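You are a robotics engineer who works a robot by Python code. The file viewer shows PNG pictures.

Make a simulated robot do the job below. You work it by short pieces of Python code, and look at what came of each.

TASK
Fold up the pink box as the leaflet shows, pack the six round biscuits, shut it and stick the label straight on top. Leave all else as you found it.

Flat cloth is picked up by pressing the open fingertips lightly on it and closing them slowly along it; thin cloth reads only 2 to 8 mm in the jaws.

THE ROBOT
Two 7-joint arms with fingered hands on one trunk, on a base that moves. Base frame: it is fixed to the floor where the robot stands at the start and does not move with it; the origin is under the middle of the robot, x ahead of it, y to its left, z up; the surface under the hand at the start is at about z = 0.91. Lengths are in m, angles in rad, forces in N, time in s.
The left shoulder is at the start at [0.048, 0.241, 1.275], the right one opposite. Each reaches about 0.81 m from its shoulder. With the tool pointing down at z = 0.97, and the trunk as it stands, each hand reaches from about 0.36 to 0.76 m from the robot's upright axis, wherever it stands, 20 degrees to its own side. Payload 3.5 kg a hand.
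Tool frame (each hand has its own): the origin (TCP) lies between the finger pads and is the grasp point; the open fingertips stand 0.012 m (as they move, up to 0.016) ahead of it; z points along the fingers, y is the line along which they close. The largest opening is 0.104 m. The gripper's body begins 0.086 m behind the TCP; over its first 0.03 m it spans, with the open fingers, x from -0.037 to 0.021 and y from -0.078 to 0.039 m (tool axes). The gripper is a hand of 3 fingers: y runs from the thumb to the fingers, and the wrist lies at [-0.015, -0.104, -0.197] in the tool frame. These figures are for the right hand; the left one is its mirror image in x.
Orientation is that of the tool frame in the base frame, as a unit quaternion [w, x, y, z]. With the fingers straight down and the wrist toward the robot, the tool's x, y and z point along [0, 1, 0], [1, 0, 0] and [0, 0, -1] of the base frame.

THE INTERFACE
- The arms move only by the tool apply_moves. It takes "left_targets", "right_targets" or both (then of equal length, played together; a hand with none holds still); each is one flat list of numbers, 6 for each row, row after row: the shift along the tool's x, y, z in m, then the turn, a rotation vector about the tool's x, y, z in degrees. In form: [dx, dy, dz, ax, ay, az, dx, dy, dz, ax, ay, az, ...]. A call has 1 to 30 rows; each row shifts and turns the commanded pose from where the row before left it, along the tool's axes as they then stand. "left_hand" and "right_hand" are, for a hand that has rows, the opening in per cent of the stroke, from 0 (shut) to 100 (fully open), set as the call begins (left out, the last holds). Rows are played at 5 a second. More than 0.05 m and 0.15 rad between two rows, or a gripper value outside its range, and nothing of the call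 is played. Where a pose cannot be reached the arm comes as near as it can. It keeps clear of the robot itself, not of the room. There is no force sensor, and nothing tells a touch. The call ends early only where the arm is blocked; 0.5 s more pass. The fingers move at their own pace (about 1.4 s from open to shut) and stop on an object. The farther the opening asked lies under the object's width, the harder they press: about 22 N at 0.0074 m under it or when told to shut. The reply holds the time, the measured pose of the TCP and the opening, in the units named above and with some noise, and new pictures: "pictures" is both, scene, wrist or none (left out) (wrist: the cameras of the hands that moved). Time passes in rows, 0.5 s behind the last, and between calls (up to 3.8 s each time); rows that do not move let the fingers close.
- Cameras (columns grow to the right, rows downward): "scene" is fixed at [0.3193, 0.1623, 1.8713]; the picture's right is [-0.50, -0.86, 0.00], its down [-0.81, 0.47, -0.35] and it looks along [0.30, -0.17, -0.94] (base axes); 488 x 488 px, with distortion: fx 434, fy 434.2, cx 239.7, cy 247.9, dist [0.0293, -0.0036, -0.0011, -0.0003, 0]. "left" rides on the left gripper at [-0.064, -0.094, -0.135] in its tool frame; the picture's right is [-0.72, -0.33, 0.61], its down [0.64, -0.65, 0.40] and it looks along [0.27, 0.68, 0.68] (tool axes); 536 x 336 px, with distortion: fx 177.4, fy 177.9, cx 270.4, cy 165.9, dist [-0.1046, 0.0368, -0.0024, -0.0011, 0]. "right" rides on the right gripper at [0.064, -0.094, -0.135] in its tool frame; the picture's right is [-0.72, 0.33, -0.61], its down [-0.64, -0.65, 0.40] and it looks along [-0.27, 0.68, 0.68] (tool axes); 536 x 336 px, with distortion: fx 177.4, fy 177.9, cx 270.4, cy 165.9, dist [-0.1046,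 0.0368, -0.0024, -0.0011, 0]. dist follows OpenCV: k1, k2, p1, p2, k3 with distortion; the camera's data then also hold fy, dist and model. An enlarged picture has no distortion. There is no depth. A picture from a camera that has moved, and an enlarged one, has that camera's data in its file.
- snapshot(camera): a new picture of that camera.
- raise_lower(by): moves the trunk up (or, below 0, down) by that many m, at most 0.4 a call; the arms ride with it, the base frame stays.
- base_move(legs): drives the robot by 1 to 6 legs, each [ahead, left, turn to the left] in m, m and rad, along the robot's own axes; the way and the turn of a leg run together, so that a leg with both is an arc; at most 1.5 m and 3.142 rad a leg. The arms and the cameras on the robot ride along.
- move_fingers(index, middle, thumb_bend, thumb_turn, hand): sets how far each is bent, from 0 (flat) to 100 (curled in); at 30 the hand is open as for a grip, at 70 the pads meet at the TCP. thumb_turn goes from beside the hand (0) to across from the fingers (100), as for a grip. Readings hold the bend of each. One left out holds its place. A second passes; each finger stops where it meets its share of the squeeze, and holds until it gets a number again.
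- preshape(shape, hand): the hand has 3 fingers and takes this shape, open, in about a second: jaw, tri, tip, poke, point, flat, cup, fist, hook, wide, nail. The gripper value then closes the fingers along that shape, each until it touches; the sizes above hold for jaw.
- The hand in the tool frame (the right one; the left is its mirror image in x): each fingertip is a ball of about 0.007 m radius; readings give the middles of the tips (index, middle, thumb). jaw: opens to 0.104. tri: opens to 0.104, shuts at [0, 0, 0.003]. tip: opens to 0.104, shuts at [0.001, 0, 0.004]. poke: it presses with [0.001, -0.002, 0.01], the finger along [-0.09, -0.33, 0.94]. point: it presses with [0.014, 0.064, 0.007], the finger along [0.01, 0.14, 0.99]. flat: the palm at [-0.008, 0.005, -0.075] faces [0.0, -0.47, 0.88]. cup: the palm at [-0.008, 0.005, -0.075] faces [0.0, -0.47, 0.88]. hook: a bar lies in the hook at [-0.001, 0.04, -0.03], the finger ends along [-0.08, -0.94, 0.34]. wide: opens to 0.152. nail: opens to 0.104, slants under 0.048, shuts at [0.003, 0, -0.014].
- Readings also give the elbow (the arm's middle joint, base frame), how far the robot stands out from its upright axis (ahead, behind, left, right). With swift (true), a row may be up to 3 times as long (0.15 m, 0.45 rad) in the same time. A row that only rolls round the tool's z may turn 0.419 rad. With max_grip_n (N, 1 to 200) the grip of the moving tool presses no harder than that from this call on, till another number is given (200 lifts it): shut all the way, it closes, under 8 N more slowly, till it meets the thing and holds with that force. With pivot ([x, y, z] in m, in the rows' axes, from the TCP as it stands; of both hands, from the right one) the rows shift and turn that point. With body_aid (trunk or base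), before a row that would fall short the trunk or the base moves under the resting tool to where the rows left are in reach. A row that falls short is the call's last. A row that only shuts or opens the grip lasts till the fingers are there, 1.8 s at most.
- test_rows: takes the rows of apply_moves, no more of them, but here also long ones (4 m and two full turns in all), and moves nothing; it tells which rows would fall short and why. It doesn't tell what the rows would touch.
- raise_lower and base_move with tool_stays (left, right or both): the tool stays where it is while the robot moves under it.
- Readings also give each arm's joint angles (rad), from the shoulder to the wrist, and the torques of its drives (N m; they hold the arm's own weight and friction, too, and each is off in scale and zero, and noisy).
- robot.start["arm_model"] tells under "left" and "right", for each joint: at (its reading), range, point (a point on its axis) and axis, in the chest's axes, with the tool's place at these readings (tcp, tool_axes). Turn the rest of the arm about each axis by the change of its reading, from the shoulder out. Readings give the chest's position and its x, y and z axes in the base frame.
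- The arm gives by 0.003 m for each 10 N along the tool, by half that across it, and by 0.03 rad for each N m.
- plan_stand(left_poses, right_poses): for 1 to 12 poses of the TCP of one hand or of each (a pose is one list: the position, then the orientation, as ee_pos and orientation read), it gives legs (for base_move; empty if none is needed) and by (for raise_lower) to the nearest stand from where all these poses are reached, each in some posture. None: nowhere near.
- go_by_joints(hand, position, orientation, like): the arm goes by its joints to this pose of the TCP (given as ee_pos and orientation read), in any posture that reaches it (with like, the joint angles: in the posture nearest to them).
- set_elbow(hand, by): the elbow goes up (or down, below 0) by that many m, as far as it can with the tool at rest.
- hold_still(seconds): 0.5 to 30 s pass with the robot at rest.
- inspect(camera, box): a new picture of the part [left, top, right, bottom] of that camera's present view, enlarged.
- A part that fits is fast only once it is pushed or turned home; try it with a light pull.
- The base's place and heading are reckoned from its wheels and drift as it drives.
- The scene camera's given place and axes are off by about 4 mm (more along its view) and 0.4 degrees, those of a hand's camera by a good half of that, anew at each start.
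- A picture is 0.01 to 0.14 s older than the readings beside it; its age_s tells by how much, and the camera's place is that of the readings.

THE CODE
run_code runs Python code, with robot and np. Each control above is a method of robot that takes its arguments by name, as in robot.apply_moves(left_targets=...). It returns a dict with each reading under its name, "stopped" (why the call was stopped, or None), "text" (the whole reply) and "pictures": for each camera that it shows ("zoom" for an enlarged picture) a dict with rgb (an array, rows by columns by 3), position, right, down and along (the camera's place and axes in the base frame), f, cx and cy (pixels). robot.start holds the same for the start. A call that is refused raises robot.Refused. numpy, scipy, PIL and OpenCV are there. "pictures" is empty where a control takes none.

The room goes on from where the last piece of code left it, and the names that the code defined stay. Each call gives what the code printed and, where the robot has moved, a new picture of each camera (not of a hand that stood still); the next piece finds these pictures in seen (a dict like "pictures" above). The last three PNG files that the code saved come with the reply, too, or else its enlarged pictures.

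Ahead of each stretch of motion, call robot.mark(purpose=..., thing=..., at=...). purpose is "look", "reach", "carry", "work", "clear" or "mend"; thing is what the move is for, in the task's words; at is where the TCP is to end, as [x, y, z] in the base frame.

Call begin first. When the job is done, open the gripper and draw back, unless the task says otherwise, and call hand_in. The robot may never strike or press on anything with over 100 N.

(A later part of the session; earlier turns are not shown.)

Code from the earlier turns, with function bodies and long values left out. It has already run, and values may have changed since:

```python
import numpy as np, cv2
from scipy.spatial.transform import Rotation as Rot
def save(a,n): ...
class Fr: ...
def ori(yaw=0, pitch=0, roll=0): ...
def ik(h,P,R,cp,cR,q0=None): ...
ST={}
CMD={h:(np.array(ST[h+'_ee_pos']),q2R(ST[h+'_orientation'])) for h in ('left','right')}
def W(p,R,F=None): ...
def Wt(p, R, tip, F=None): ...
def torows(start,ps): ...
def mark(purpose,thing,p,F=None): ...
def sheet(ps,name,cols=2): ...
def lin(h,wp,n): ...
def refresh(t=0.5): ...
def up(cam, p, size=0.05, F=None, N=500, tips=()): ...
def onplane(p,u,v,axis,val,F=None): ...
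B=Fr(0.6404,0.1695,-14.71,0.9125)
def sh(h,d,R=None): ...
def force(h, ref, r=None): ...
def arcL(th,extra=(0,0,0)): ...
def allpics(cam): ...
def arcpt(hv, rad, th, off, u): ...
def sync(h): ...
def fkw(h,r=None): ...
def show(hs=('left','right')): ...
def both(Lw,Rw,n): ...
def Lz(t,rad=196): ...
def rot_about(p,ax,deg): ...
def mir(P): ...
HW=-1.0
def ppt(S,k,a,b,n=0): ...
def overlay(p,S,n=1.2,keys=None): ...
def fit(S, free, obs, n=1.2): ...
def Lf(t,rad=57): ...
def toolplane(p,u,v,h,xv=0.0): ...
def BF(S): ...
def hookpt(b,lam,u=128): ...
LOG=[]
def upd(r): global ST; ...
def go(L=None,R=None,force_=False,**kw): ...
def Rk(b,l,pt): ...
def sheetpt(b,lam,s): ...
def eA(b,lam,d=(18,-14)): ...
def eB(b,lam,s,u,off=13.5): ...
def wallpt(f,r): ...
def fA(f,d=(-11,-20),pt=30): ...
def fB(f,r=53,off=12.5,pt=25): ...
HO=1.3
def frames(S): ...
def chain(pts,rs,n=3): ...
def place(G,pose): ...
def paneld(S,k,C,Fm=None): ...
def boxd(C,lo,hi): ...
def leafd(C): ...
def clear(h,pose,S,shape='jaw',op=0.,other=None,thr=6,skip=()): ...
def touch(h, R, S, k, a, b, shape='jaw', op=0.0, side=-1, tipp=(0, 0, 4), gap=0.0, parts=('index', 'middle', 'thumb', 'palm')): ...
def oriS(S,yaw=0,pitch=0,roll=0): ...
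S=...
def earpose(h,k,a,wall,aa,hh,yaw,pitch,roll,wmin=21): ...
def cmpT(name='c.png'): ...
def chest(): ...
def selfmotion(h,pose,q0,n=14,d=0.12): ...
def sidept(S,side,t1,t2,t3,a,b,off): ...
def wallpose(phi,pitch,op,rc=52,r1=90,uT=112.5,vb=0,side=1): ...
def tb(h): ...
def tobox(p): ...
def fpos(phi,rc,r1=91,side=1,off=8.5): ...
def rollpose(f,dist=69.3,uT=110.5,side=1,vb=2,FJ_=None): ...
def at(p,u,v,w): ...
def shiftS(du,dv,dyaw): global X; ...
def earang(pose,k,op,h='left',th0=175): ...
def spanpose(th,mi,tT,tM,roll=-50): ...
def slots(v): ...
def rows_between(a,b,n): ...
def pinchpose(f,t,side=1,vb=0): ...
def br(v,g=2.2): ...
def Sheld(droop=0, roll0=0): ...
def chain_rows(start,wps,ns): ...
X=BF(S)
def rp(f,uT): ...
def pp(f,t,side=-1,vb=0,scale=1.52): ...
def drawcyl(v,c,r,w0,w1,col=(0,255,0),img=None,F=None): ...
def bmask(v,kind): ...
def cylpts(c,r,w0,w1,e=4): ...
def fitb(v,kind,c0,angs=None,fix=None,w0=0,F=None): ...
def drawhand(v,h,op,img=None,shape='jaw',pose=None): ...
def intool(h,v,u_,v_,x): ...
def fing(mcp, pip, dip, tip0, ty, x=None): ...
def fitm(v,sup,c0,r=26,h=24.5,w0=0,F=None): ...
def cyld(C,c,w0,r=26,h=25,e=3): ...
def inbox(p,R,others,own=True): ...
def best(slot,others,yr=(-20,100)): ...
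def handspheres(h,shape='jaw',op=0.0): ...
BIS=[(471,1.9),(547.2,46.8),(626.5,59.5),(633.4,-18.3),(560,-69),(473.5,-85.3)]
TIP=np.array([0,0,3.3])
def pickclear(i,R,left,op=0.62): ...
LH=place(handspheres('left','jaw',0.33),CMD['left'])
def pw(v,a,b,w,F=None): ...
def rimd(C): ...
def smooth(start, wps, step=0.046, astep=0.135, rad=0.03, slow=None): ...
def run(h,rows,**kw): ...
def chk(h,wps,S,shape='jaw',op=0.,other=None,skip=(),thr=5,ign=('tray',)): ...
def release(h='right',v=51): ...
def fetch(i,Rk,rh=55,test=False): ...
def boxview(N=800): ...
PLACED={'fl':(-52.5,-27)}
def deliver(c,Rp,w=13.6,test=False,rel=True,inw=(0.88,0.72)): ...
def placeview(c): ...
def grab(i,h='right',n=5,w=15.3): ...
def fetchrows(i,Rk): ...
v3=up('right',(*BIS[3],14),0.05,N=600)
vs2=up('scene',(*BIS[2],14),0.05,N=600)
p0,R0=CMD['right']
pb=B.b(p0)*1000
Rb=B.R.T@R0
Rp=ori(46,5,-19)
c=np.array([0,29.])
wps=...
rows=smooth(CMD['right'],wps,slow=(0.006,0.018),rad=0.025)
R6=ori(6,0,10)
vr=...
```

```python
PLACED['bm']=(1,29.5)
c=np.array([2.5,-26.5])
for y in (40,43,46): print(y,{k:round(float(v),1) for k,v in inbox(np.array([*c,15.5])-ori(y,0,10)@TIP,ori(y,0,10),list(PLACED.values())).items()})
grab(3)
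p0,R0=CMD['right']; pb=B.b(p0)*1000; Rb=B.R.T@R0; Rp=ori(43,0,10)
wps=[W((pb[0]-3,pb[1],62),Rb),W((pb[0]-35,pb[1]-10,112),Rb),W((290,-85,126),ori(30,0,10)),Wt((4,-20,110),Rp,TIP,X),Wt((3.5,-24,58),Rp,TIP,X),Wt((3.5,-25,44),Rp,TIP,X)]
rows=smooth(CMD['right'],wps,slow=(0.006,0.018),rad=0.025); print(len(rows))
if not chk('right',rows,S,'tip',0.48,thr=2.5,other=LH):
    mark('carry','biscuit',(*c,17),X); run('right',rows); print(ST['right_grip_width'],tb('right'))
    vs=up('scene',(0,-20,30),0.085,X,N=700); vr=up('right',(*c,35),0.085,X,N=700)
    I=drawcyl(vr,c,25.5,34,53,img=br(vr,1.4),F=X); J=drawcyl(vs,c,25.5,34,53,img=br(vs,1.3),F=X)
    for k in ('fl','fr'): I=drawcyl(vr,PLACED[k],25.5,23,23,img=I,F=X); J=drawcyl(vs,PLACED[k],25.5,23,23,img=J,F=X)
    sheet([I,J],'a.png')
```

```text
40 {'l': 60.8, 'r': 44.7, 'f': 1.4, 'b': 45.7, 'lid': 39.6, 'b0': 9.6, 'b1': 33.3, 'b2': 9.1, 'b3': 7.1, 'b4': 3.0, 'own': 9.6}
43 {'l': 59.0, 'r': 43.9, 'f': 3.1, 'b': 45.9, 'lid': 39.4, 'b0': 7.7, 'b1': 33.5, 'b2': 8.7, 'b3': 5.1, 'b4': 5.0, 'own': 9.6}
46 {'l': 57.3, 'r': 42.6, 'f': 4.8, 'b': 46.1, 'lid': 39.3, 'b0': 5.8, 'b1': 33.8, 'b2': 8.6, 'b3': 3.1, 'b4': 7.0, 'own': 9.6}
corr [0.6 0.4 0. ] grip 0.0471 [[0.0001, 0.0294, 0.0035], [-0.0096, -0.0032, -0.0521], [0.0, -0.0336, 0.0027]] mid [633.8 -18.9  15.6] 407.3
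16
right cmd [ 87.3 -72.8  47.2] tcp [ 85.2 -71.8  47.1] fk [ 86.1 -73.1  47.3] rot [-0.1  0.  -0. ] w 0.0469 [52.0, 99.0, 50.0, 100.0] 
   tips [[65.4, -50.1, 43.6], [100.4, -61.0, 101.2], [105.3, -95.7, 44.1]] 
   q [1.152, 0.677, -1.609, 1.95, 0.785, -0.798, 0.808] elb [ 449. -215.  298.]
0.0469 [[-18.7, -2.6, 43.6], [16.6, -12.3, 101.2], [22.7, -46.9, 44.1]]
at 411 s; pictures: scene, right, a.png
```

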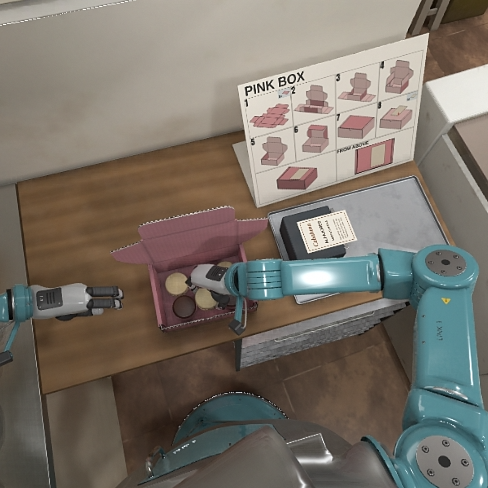

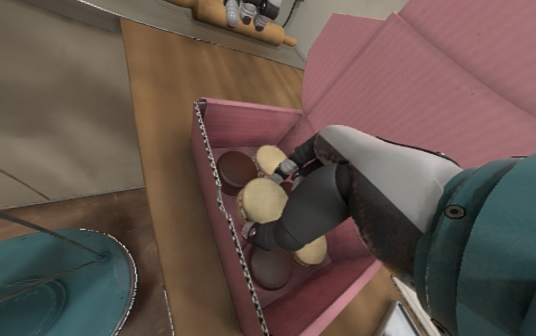

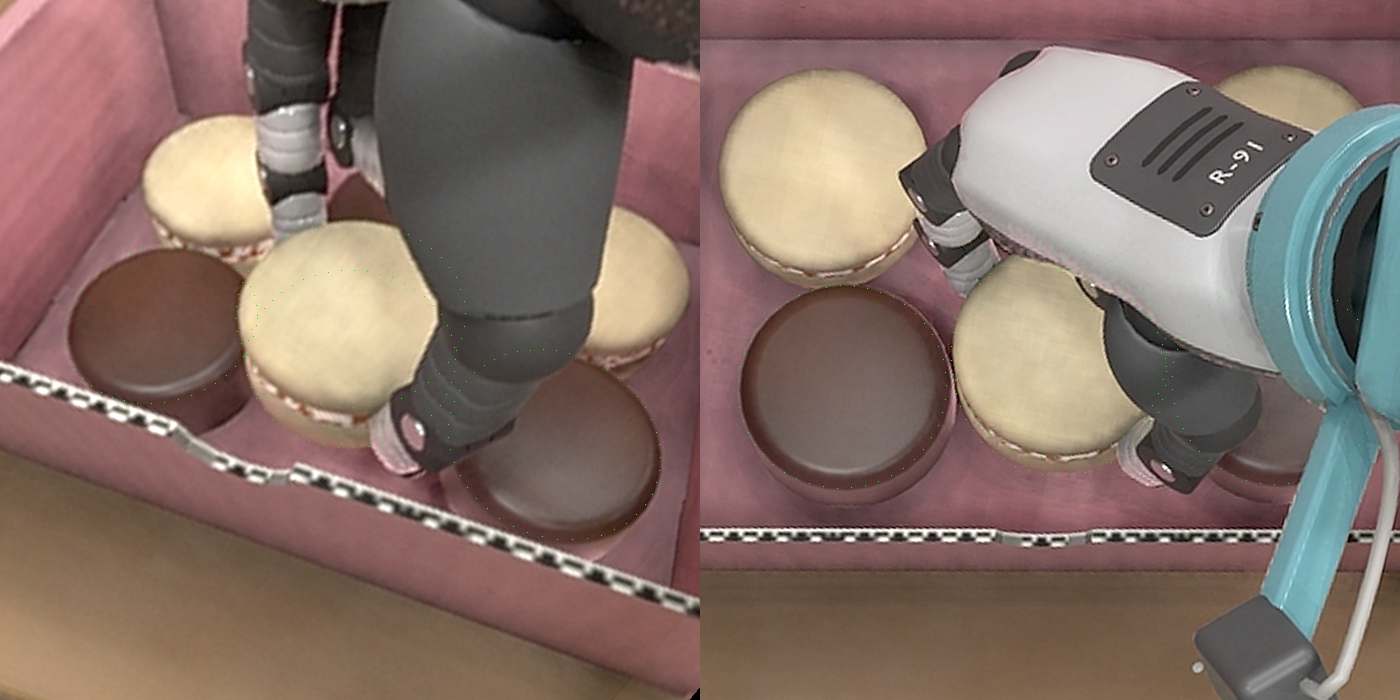

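```python
run('right',smooth(CMD['right'],[Wt((4.3,-25.5,38),Rp,TIP,X),Wt((4.3,-25.5,15),Rp,TIP,X)],step=0.009,slow=(0.006,0.007))); print(tb('right'),force('right',LOG[-2]))
vs=up('scene',(0,-20,20),0.085,X,N=700); vr=up('right',(*c,20),0.085,X,N=700)
sheet([br(vr,1.4),br(vs,1.3)],'a.png')
```

```text
right cmd [ 88.  -73.4  18.2] tcp [ 87.8 -73.9  19.4] fk [ 87.9 -73.7  20. ] rot [-0.1  0.1 -0. ] w 0.0469 [52.0, 99.0, 50.0, 100.0] 
   tips [[68.0, -52.2, 16.0], [103.1, -63.1, 73.5], [107.9, -97.8, 16.3]] 
   q [1.096, 0.663, -1.62, 1.892, 0.738, -0.749, 0.798] elb [ 445. -217.  281.]
[[-16.0, -4.6, 16.0], [19.4, -14.3, 73.5], [25.4, -48.9, 16.3]] [0.3 0.1 1.1]
at 412 s; pictures: scene, right, a.png
```

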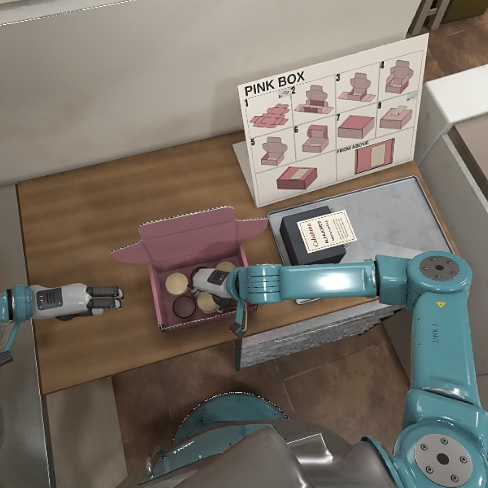

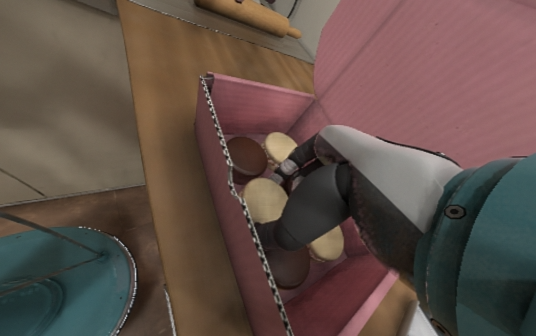

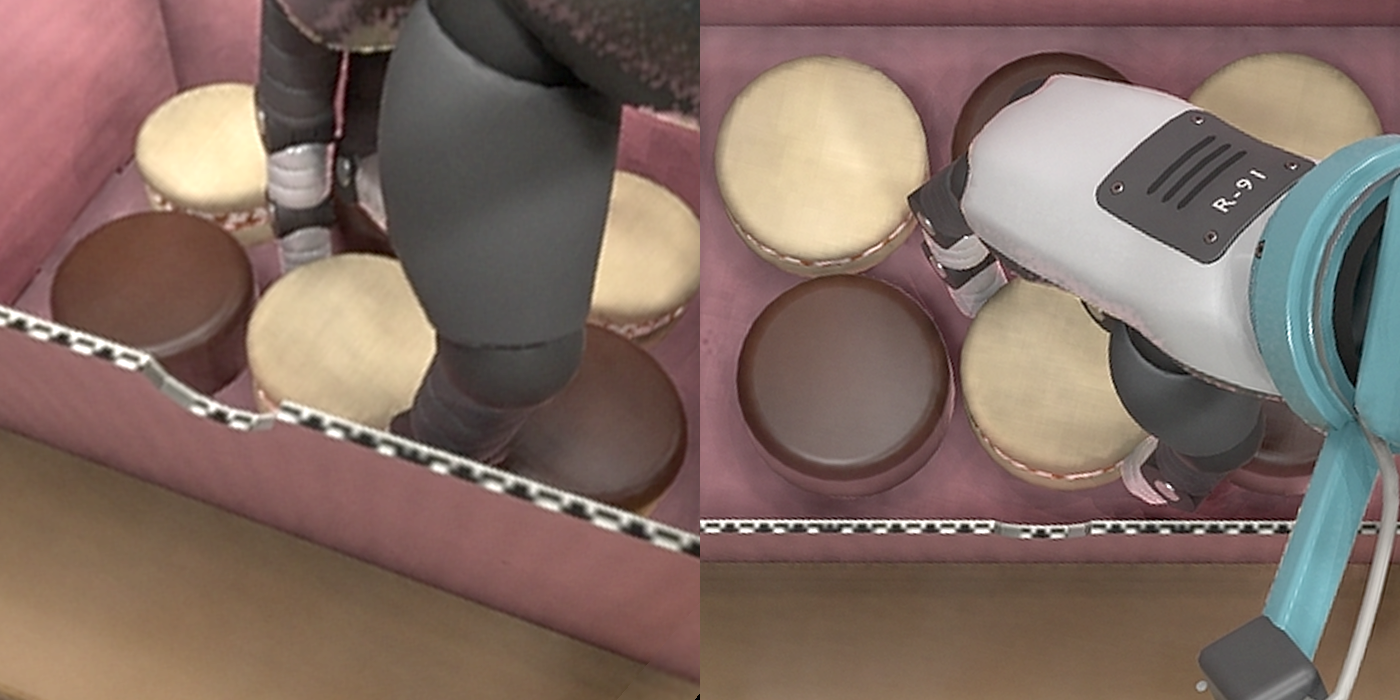

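```python
PLACED['fm']=(4,-26)
def lidpt(th,r,n=0,u=0):
    # point of the lid (box frame): th from upright, forward positive; n out of the outer face
    t=np.radians(th); return np.array([u,HV-r*np.sin(t)+n*np.cos(t),HWd+r*np.cos(t)+n*np.sin(t)])
def tuckpt(th,ph,d,n=0,u=0):
    t=np.radians(th+ph); return lidpt(th,135,0,u)+np.array([0,-d*np.sin(t)+n*np.cos(t),d*np.cos(t)+n*np.sin(t)])
Fm=frames(S); 
def toX(P): return X.b(B.w(np.array(P)/1000))*1000
h_=toX((Fm['lid']@np.array([0,142,0,1.]))[:3]); print(h_,toX((Fm['tuck']@np.array([0,277,0,1.]))[:3]),toX((Fm['tuck']@np.array([0,343,0,1.]))[:3]),HO,HW)
HV,HWd=h_[1],h_[2]
for u0,rol in ((0,0),(15,25),(25,45),(40,60)):
    wps=[Wt((3,-22,110),ori(40,0,10),TIP,X),Wt((u0+20,0,290),ori(0,0,rol),TIP,X),Wt((u0,66,258),ori(0,0,rol),TIP,X)]+[Wt(tuckpt(-8*a/108,a,50,0,u0),ori(0,a*0.85,rol),TIP,X) for a in (27,54,81,108)]
    t=robot.test_rows(right_targets=torows(CMD['right'],wps)); print(u0,rol,t['text'].split('\n')[0][:260])
vl=up('left',(0,60,170),0.13,X,N=800); vs=up('scene',(0,66,200),0.16,X,N=800)
sheet([overlay({**vl,'rgb':br(vl,1.5)},S,keys=['b','lid','tuck','lr','ll']),overlay(vs,S,keys=['b','lid','tuck','lr','ll'])],'a.png')
```

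```text
[-0.     67.6375 73.2197] [ -0.      68.8156 208.2145] [  0.      69.3916 274.212 ] 1.3 -1.0
0 0 every row is in reach
15 25 every row is in reach
25 45 every row is in reach
40 60 every row is in reach
at 412 s; pictures: scene, a.png
```

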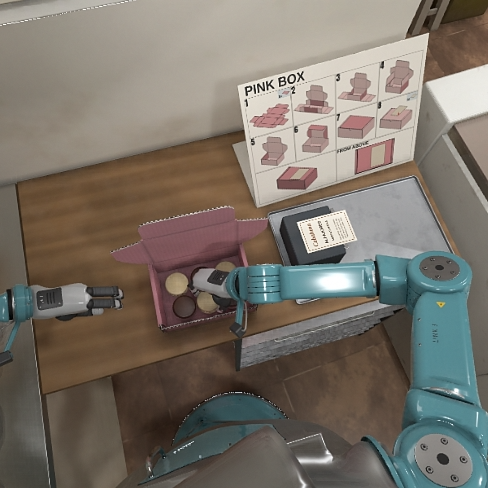

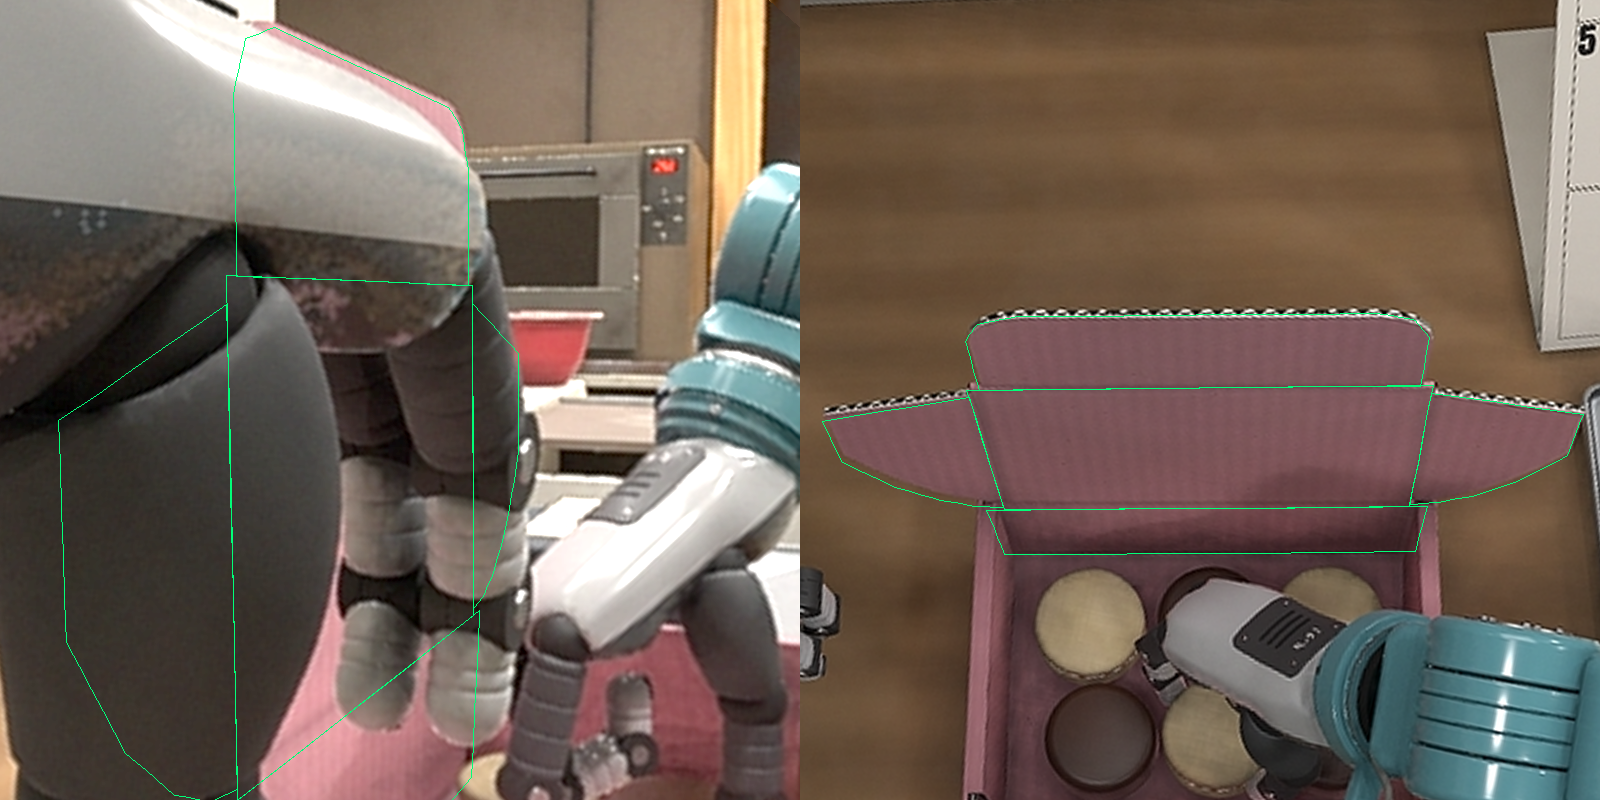

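```python
cp=np.array(ST['chest position']); cR=np.array(ST['chest axes']).T
def ikinfo(h,pose,q0=None):
    q,e,m,pts=ik(h,pose[0],pose[1],cp,cR,q0); return q,'e%.0f m%.2f q%s elb%s'%(e*1000,m,np.round(q,1).tolist(),np.round(B.b(pts[3])*1000).tolist())
for u0,rol in ((0,0),(15,25),(25,45)):
    q=ST['right_joint angles']
    for a in (0,54,108):
        q,s_=ikinfo('right',Wt(tuckpt(-8*a/108,a,50,0,u0),ori(0,a*0.85,rol),TIP,X),q); print(u0,rol,a,s_)
def SS(th,ph,tk=58): 
    s=dict(S); s['lid']=th-(S['b']-90); s['lr']=s['ll']=ph; s['tuck']=tk; return s
def flappt(s,d,r,n=8.5,side=1):
    return toX((frames(s)['lr' if side>0 else 'll']@np.array([side*(92.5+d),142+r,-n,1.]))[:3])
def Rx(a): return Rot.from_euler('x',a,degrees=True).as_matrix()
def thumbtip(op): return np.array([0,-(7.3+52*op),3.2])
def evalT(yaw,pit,rol,op,r0,kap,verbose=False):
    G=handspheres('right','jaw',op); out=[]; mn=99; gaps=[]
    for th,ph,d in [(0,0,56),(6,25,53),(12,50,49),(12,75,44),(10,102,40),(20,102,40),(35,102,40),(50,102,40)]:
        s=SS(th,ph); Fm=frames(s); R=Rx(kap*max(0,th-12))@ori(yaw,pit,rol)
        pose=Wt(flappt(s,d,r0),R,thumbtip(op),X); H=place(G,pose); ds={}
        for g,C in H.items():
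            Cc=C[:-2] if g=='thumb' else C
            for k in ('lr','lid','tuck','b','r1','r2'):
                dd=paneld(s,k,Cc,Fm).min()
                if g in('index','middle') and k=='lid' and ph>100: continue
                ds[g+'-'+k]=dd
            ds[g+'-disp']=boxd(C,(293,-68,0),(437,51,79)).min()-15
        if ph>100:
            F_=np.concatenate([H['index'],H['middle']]); L=(np.c_[F_[:,:3],np.ones(len(F_))]@np.linalg.inv(Fm['lid']).T)[:,:3]
            on=L[:,0]<88; g_=(-L[:,2]-1.3-F_[:,3]); k_=np.argmin(np.where(on,g_,99)); gaps.append((g_[k_] if on.any() else 99,L[k_,0],L[k_,1]-142))
            ds['fing-corner']=np.min(paneld(s,'lid',F_[~on],Fm))+3 if (~on).any() else 99
        k=min(ds,key=ds.get); mn=min(mn,ds[k]); out.append((th,ph,k,round(ds[k],1)))
    gaps=np.array(gaps)
    if verbose: print(out); print(np.round(gaps,1).tolist())
    return mn,gaps
res=[]
for yaw in (20,30,40):
  for pit in (0,15,30):
    for rol in (35,50,65):
      for op in (0.35,0.42,0.5):
        for kap in (0.3,0.7):
          mn,g=evalT(yaw,pit,rol,op,78,kap)
          res.append((min(mn,6)-0.5*np.abs(g[1:,0]-2.5).mean()-2*max(0,-g[:,0].min()),round(mn,1),yaw,pit,rol,op,kap,np.round(g[:,0]).tolist(),np.round(g[-1,1:]).tolist()))
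res.sort(key=lambda a:-a[0])
for r_ in res[:12]: print([round(float(a),1) if not isinstance(a,list) else a for a in r_])
```

```text
0 0 0 e0 m0.53 q[1.8, 0.4, -1.6, 1.8, 1.1, -1.5, 1.5] elb[370.0, -152.0, 463.0]
0 0 54 e0 m0.26 q[0.8, 0.3, -1.2, 2.2, -0.6, -1.7, 1.1] elb[352.0, -237.0, 198.0]
0 0 108 e0 m0.55 q[0.5, 0.3, -1.4, 1.6, -1.8, -1.5, 1.8] elb[350.0, -303.0, 151.0]
15 25 0 e0 m0.50 q[1.5, 0.7, -1.3, 2.0, 1.0, -1.2, 1.5] elb[452.0, -190.0, 383.0]
15 25 54 e0 m0.15 q[0.8, 0.7, -1.2, 2.4, -0.4, -1.2, 1.6] elb[463.0, -266.0, 241.0]
15 25 108 e0 m0.71 q[0.7, 0.6, -1.5, 1.7, -1.8, -1.3, 2.3] elb[431.0, -283.0, 200.0]
25 45 0 e0 m0.45 q[1.2, 0.9, -1.1, 2.1, 1.0, -0.9, 1.5] elb[492.0, -236.0, 332.0]
25 45 54 e0 m0.26 q[0.3, 0.7, -0.6, 2.3, -0.1, -0.5, 1.3] elb[455.0, -363.0, 176.0]
25 45 108 e0 m0.71 q[0.1, 0.3, -0.4, 1.6, -0.1, 0.8, 0.5] elb[363.0, -402.0, 124.0]
[2.3, 4.3, 30.0, 0.0, 65.0, 0.5, 0.7, [5.0, 4.0, 2.0, -1.0], [64.0, 45.0]]
[1.4, 1.9, 30.0, 0.0, 50.0, 0.5, 0.7, [4.0, 4.0, 3.0, 1.0], [66.0, 45.0]]
[1.4, 1.7, 20.0, 15.0, 65.0, 0.4, 0.7, [2.0, 3.0, 3.0, 3.0], [77.0, 60.0]]
[0.8, 2.5, 20.0, 0.0, 65.0, 0.5, 0.7, [10.0, 8.0, 6.0, 3.0], [75.0, 43.0]]
[0.2, 1.2, 30.0, 30.0, 50.0, 0.5, 0.7, [1.0, 3.0, 5.0, 6.0], [62.0, 93.0]]
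[0.1, 1.2, 30.0, 15.0, 50.0, 0.5, 0.3, [5.0, 6.0, 5.0, 2.0], [66.0, 46.0]]
[-0.3, 1.2, 30.0, 15.0, 50.0, 0.5, 0.7, [5.0, 5.0, 6.0, 6.0], [59.0, 76.0]]
[-0.6, 2.1, 20.0, 15.0, 65.0, 0.5, 0.3, [10.0, 11.0, 9.0, 4.0], [74.0, 43.0]]
[-0.7, 1.2, 30.0, 15.0, 65.0, 0.5, 0.7, [5.0, 6.0, 6.0, 7.0], [60.0, 77.0]]
[-0.7, 1.2, 30.0, 30.0, 50.0, 0.5, 0.3, [1.0, 4.0, 7.0, 8.0], [62.0, 78.0]]
[-0.9, -0.8, 20.0, 15.0, 50.0, 0.4, 0.7, [2.0, 3.0, 3.0, 3.0], [71.0, 75.0]]
[-1.5, -1.0, 30.0, 0.0, 35.0, 0.5, 0.7, [4.0, 3.0, 2.0, 1.0], [56.0, 59.0]]
at 412 s; pictures: none, as the robot has not moved
```

```python
print(ST['left_fingertips'],ST['left_shape'])
release(v=52)
rows=smooth(CMD['right'],[Wt((4.3,-25,36),Rp,TIP,X),Wt((8,-18,100),Rp,TIP,X),Wt((16,-25,165),ori(25,0,22),TIP,X)],rad=0.02)
if not chk('right',rows,S,'tip',0.52,thr=2.5,other=LH):
    mark('clear','biscuits',(16,-25,168),X); run('right',rows)
    mark('reach','tuck of the lid',(20,69,262),X); upd(robot.preshape(shape='jaw',hand='right')); print(ST['right_fingertips'])
    vr=up('right',(0,0,20),0.12,X,N=800)
    sheet([boxview(),br(vr,1.3)],'a.png')
```

```text
[[-0.0055, 0.0235, 0.0044], [0.0104, 0.0249, 0.004], [-0.0001, -0.0241, 0.002]] wide
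open 0.0544 [[-0.0002, 0.0346, 0.0041], [-0.0091, -0.0037, -0.048], [0.0002, -0.0358, 0.0039]] 413.5
right cmd [100.5 -73.2 168.1] tcp [100.4 -73.6 169. ] fk [101.1 -73.1 170.1] rot [-0.1  0.3 -0.2] w 0.0544 [49.0, 93.0, 50.0, 100.0] 
   tips [[85.7, -42.3, 165.1], [125.8, -66.3, 208.5], [112.7, -107.3, 165.5]] 
   q [1.258, 0.834, -1.4, 2.199, 0.941, -0.981, 1.166] elb [ 486. -230.  338.]
[[0.0059, 0.0582, 0.0033], [-0.0108, 0.0518, 0.004], [0.0005, -0.0593, 0.0027]]
at 416 s; pictures: scene, right, a.png
```

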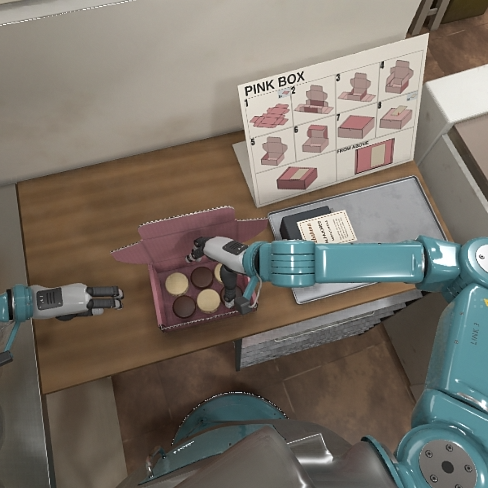

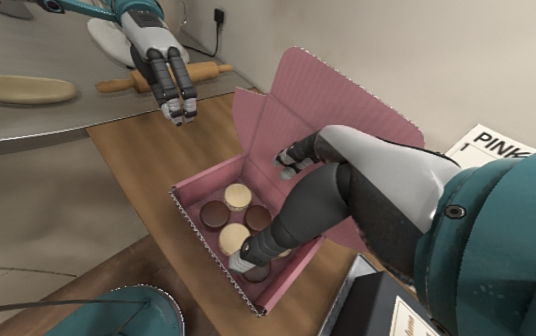

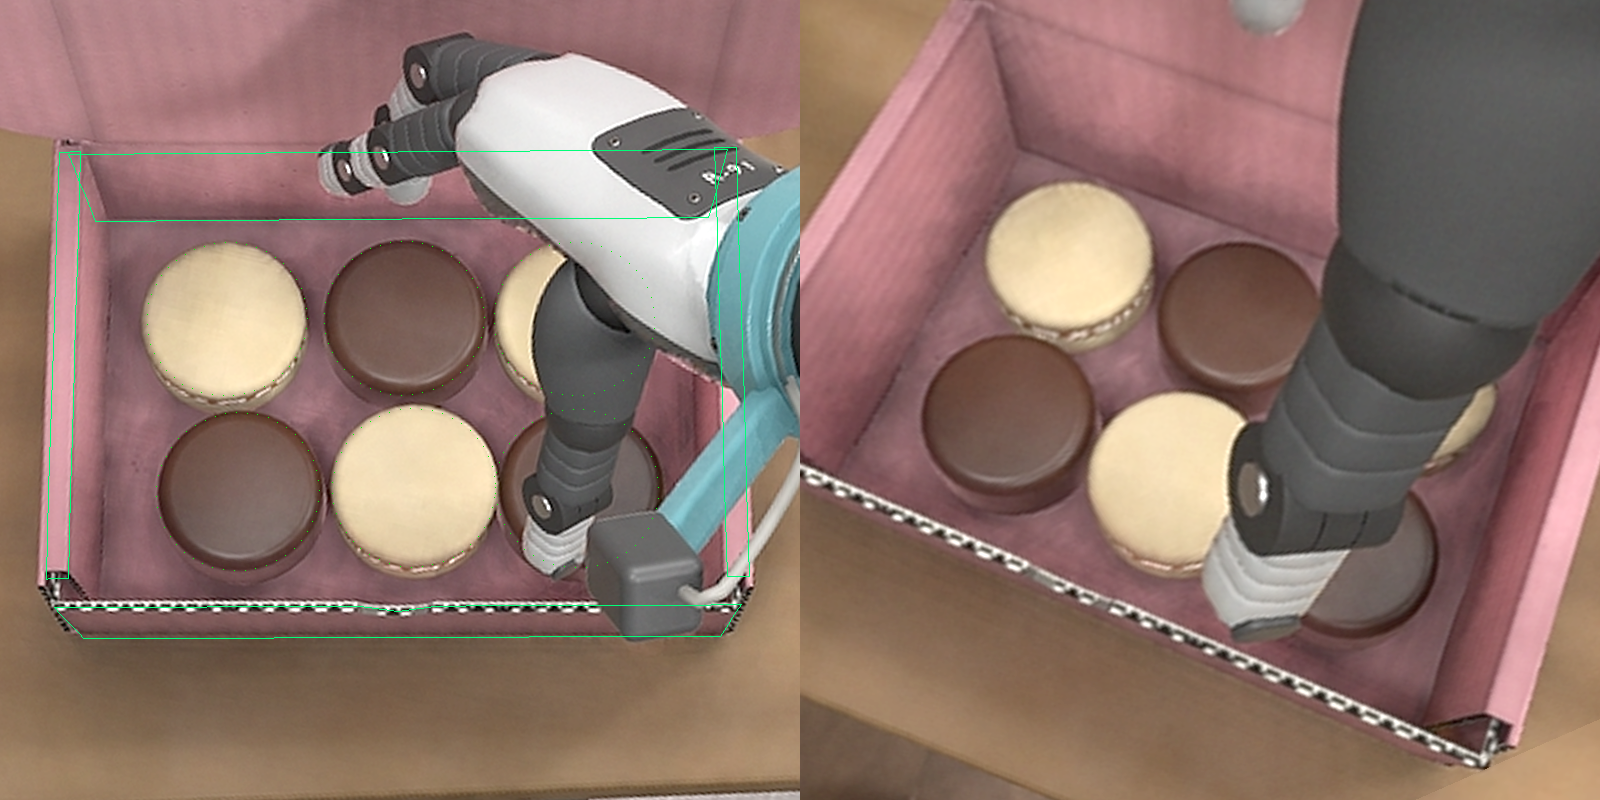

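```python
U0,ROL,D0=12,30,48
R0t=ori(0,0,ROL)
rows=smooth(CMD['right'],[Wt((22,-5,296),ori(5,0,ROL),TIP,X),Wt((22,69,298),R0t,TIP,X),Wt((U0,69.3,208.7+D0),R0t,TIP,X)],rad=0.022,slow=(0.02,0.018))
print(len(rows))
if not (chk('right',rows[:4],S,'jaw',0.9,thr=4,other=LH)):
    _c=CMD['right']; CMD['right']=rows[3]; bad=chk('right',rows[4:],S,'jaw',0.4,thr=4); CMD['right']=_c
    if not bad:
        run('right',rows,rh=32); print(tb('right'))
        vr=up('right',(U0,69,255),0.07,X,N=700); vl=up('left',(U0,69,255),0.07,X,N=700)
        sheet([br(vr,1.3),br(vl,1.3)],'a.png')
```

```text
7
[ 23.  10. 294.] ['middle-tuck 4']
at 416 s; pictures: none, as the robot has not moved
```

```python
rows=smooth(CMD['right'],[Wt((22,-15,304),ori(5,0,ROL),TIP,X),Wt((22,69,300),R0t,TIP,X),Wt((U0,69.3,208.7+D0),R0t,TIP,X)],rad=0.022,slow=(0.02,0.018))
print(len(rows))
if not (chk('right',rows[:4],S,'jaw',0.9,thr=4,other=LH)):
    _c=CMD['right']; CMD['right']=rows[3]; bad=chk('right',rows[4:],S,'jaw',0.4,thr=4); CMD['right']=_c
    if not bad:
        run('right',rows,rh=32); print(tb('right'))
        vr=up('right',(U0,69,255),0.07,X,N=700); vl=up('left',(U0,69,255),0.07,X,N=700)
        sheet([br(vr,1.3),br(vl,1.3)],'a.png')
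```

```text
7
right cmd [100.3  20.7 259.6] tcp [ 99.6  20.3 260.3] fk [100.   20.7 259. ] rot [ 0.1 -0.3  0. ] w 0.0328 [57.0, 57.0, 58.0, 100.0] 
   tips [[93.7, 44.9, 260.6], [108.0, 43.7, 251.9], [97.6, -3.6, 257.3]] 
   q [1.408, 0.717, -1.281, 2.019, 0.948, -1.164, 1.534] elb [ 460. -196.  374.]
[[6.3, 93.3, 260.6], [20.6, 92.6, 251.9], [11.8, 45.0, 257.3]]
at 418 s; pictures: scene, right, a.png
```

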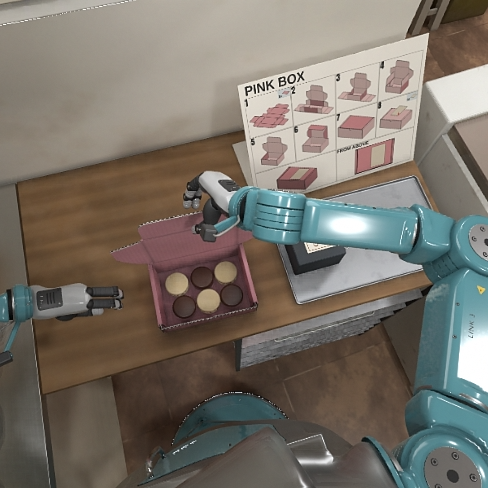

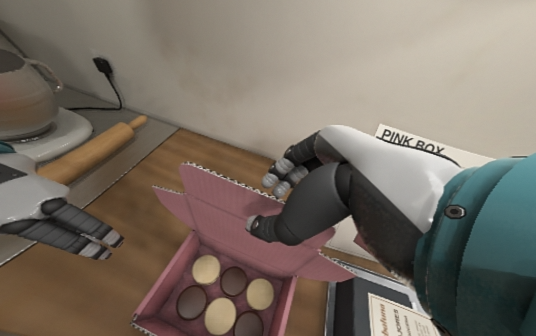

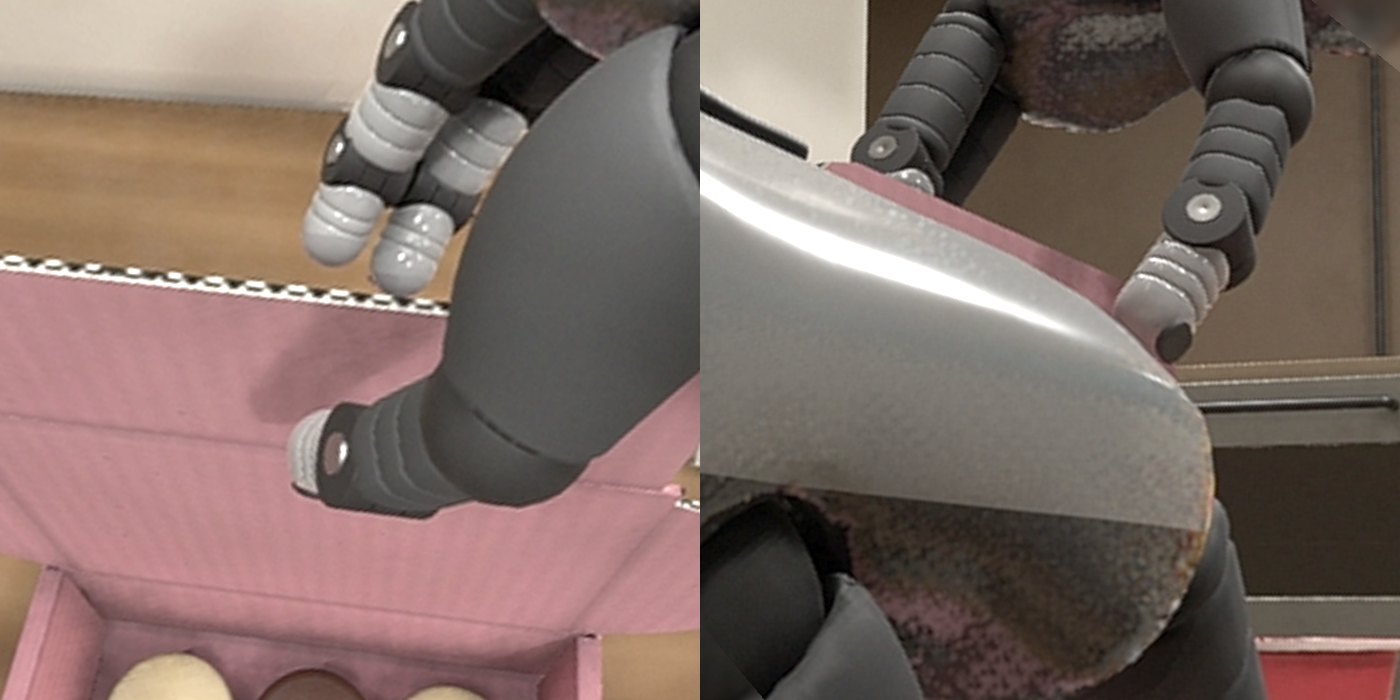

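```python
mark('work','tuck of the lid',tuckpt(-6,110,D0,0,U0),X)
r=upd(robot.apply_moves(right_targets=[0]*6,right_hand=0.0,max_grip_n=12)); print(r['right_grip_width'],r['right_fingertips']); REF=dict(LOG[-1])
def tuckrow(ph):
    th=-0.5-6*ph/110; lead=np.interp(ph,[0,15,60,110],[0,8,4,-10])
    return Wt(tuckpt(th,ph,D0,0,U0),ori(0,th+0.5+ph+lead,ROL),TIP,X)
run('right',[tuckrow(a) for a in (4,9,14,21,28,35,42,50,58)]); print(ST['right_grip_width'],force('right',REF))
def sides(p=(0,40,170),size=0.15,s=None,keys=('b','lid','tuck','lr','ll','f','r2','l2'),cams=('scene','right','left')):
    out=[]
    for c in cams:
        v=up(c,p,size,X,N=700); v['rgb']=br(v,1.25); out.append(overlay(v,s,keys=list(keys)) if s else v['rgb'])
    sheet(out,'a.png',cols=len(cams))
sides(s=SS(-3.7,0,58))
```

```text
0.0 [[0.0065, 0.0065, 0.0024], [-0.0121, 0.0057, 0.0045], [-0.0002, -0.0071, 0.0026]]
right cmd [ 99.1 -13.8 237.4] tcp [ 99.8 -17.6 247.7] fk [ 99.4 -18.6 247.1] rot [0.9 0.3 0.5] w 0.0 [66.0, 70.0, 72.0, 100.0] 
   tips [[91.7, -11.0, 256.7], [107.3, -6.1, 248.0], [96.8, -18.5, 244.1]] 
   q [0.867, 0.803, -1.468, 2.285, -0.885, -1.068, 1.932] elb [ 477. -269.  257.]
0.0 [-10.2  15.2  11.1]
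at 422 s; pictures: scene, right
```

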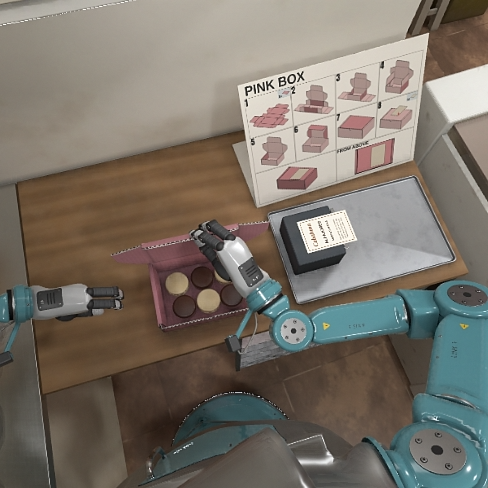

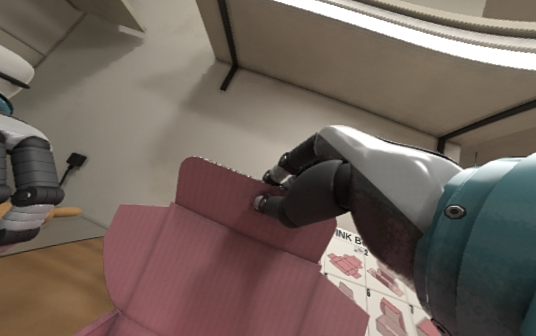

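```python
out=[]
for c in ('scene','right','left'):
    v=up(c,(0,40,170),0.15,X,N=700); v['rgb']=br(v,1.25); out.append(overlay(v,SS(-3.7,0,58),keys=['b','lid','tuck','lr','ll','f']))
sheet(out,'b.png',cols=3)
refresh(); show(('right',)); print(ST['right_joint torques'],REF['right_joint torques'])
```

```text
right cmd [ 99.1 -13.8 237.4] tcp [ 98.6 -17.4 246.7] fk [ 99.7 -17.9 246.9] rot [0.7 0.3 0.4] w 0.0 [67.0, 70.0, 72.0, 100.0] 
   tips [[89.9, -11.5, 254.5], [107.6, -5.9, 247.0], [96.0, -19.0, 243.3]] 
   q [0.867, 0.803, -1.468, 2.283, -0.887, -1.068, 1.934] elb [ 480. -269.  256.]
[4.72, 2.37, 0.43, 0.04, 0.92, 0.25, -0.29] [15.66, 0.59, 5.25, 0.45, -0.24, 0.38, 0.08]
at 423 s; pictures: scene
```

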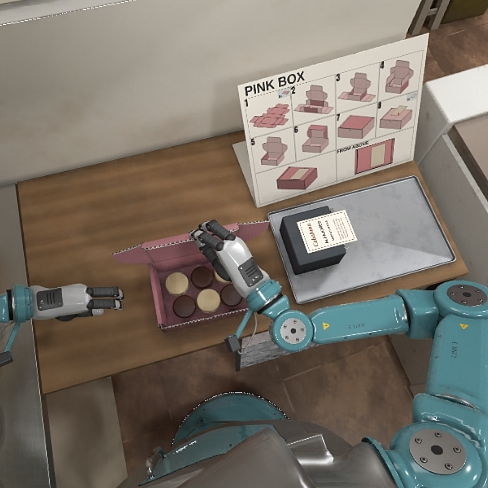

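```python
sheet([out[0],out[1]],'a.png',cols=2); save(out[2],'b.png')
```

```text
at 423 s; pictures: a.png, b.png
```

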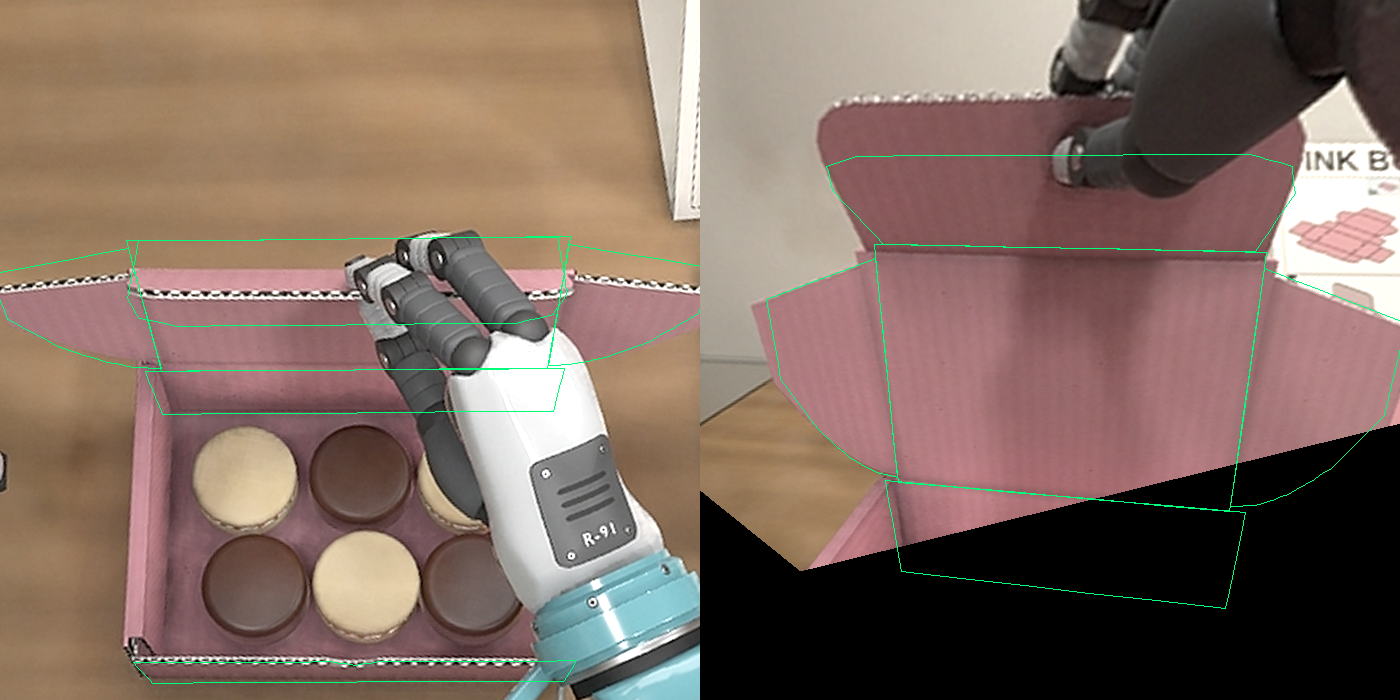

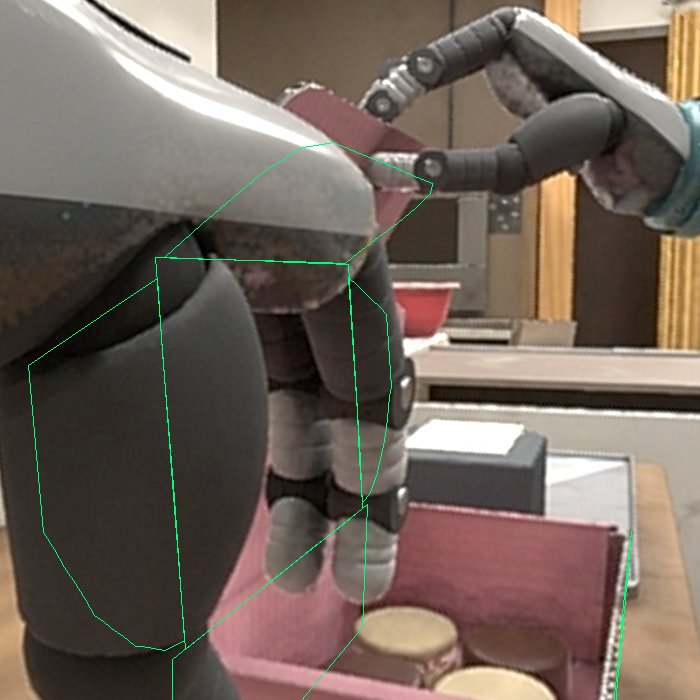

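```python
shiftS(0,2.5,0)
def tuckrow(ab,pit,th=7): return Wt(tuckpt(th,ab-th,47,0,U0),ori(0,pit,ROL),TIP,X)
rows=[tuckrow(42,59,6),tuckrow(50,61),tuckrow(59,65),tuckrow(68,70),tuckrow(77,75)]
full=rows+[tuckrow(86,80),tuckrow(95,84),tuckrow(104,87),tuckrow(111,89,6),tuckrow(115,90,6)]
print(np.round(X.b(CMD['right'][0])*1000),[np.round(X.b(a[0])*1000).tolist() for a in full])
print(clear('right',full[-1],SS(6,0,109),'jaw',0.0,other=LH,thr=25))
go(R=full,test=True,step=0.05,astep=0.15)
run('right',rows,max_grip_n=9); print(tb('right'),ST['right_joint torques'])
def sides(p=(0,40,170),size=0.15,s=None,keys=('b','lid','tuck','lr','ll','f','r2','l2'),cams=('scene','right','left'),N=660):
    out=[]
    for c in cams:
        v=up(c,p,size,X,N=N); v['rgb']=br(v,1.25); out.append(overlay(v,s,keys=list(keys)) if s else v['rgb'])
    sheet(out,'a.png',cols=len(cams))
sides(s=SS(7,0,70),N=600)
```

```text
{'u': np.float64(84.3), 'v': np.float64(-45.6), 'b': 92.5, 'yaw': -2.0, 'f': 86, 'lid': -3, 'tuck': 0, 'lr': 0, 'w': 0.5, 'br': 90, 'fr': 90, 'r1': 90, 'r2': 90, 'r3': 90, 'fl': 90, 'bl': 90, 'l1': 90, 'l2': 90, 'l3': 90}
[ 14.  32. 237.] [[14.0, 20.0, 244.0], [14.0, 13.0, 239.0], [14.0, 8.0, 233.0], [14.0, 5.0, 226.0], [14.0, 3.0, 219.0], [14.0, 1.0, 211.0], [14.0, 2.0, 203.0], [14.0, 3.0, 196.0], [14.0, 7.0, 191.0], [14.0, 8.0, 188.0]]
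['index-tuck -3', 'middle-tuck -6', 'thumb-tuck -0']
10 rows: every row is in reach
right fingertips at the last pose, as now bent (base frame): [[0.582, 0.092, 1.112], [0.585, 0.074, 1.108], [0.58, 0.087, 1.098]]
right cmd [ 98.  -43.4 218.5] tcp [ 97.4 -44.9 223.6] fk [ 96.  -46.8 225.1] rot [0.6 0.2 0.3] w 0.0 [70.0, 70.0, 70.0, 100.0] 
   tips [[90.8, -42.3, 230.0], [104.9, -34.6, 227.0], [95.9, -43.8, 216.4]] 
   q [0.733, 0.761, -1.567, 2.124, -1.438, -1.143, 2.122] elb [ 471. -289.  231.]
[[6.4, 3.5, 230.0], [20.2, 11.7, 227.0], [11.5, 2.2, 216.4]] [7.12, 2.56, 2.28, 1.43, 0.24, 0.16, 0.0]
at 425 s; pictures: scene, right, a.png
```

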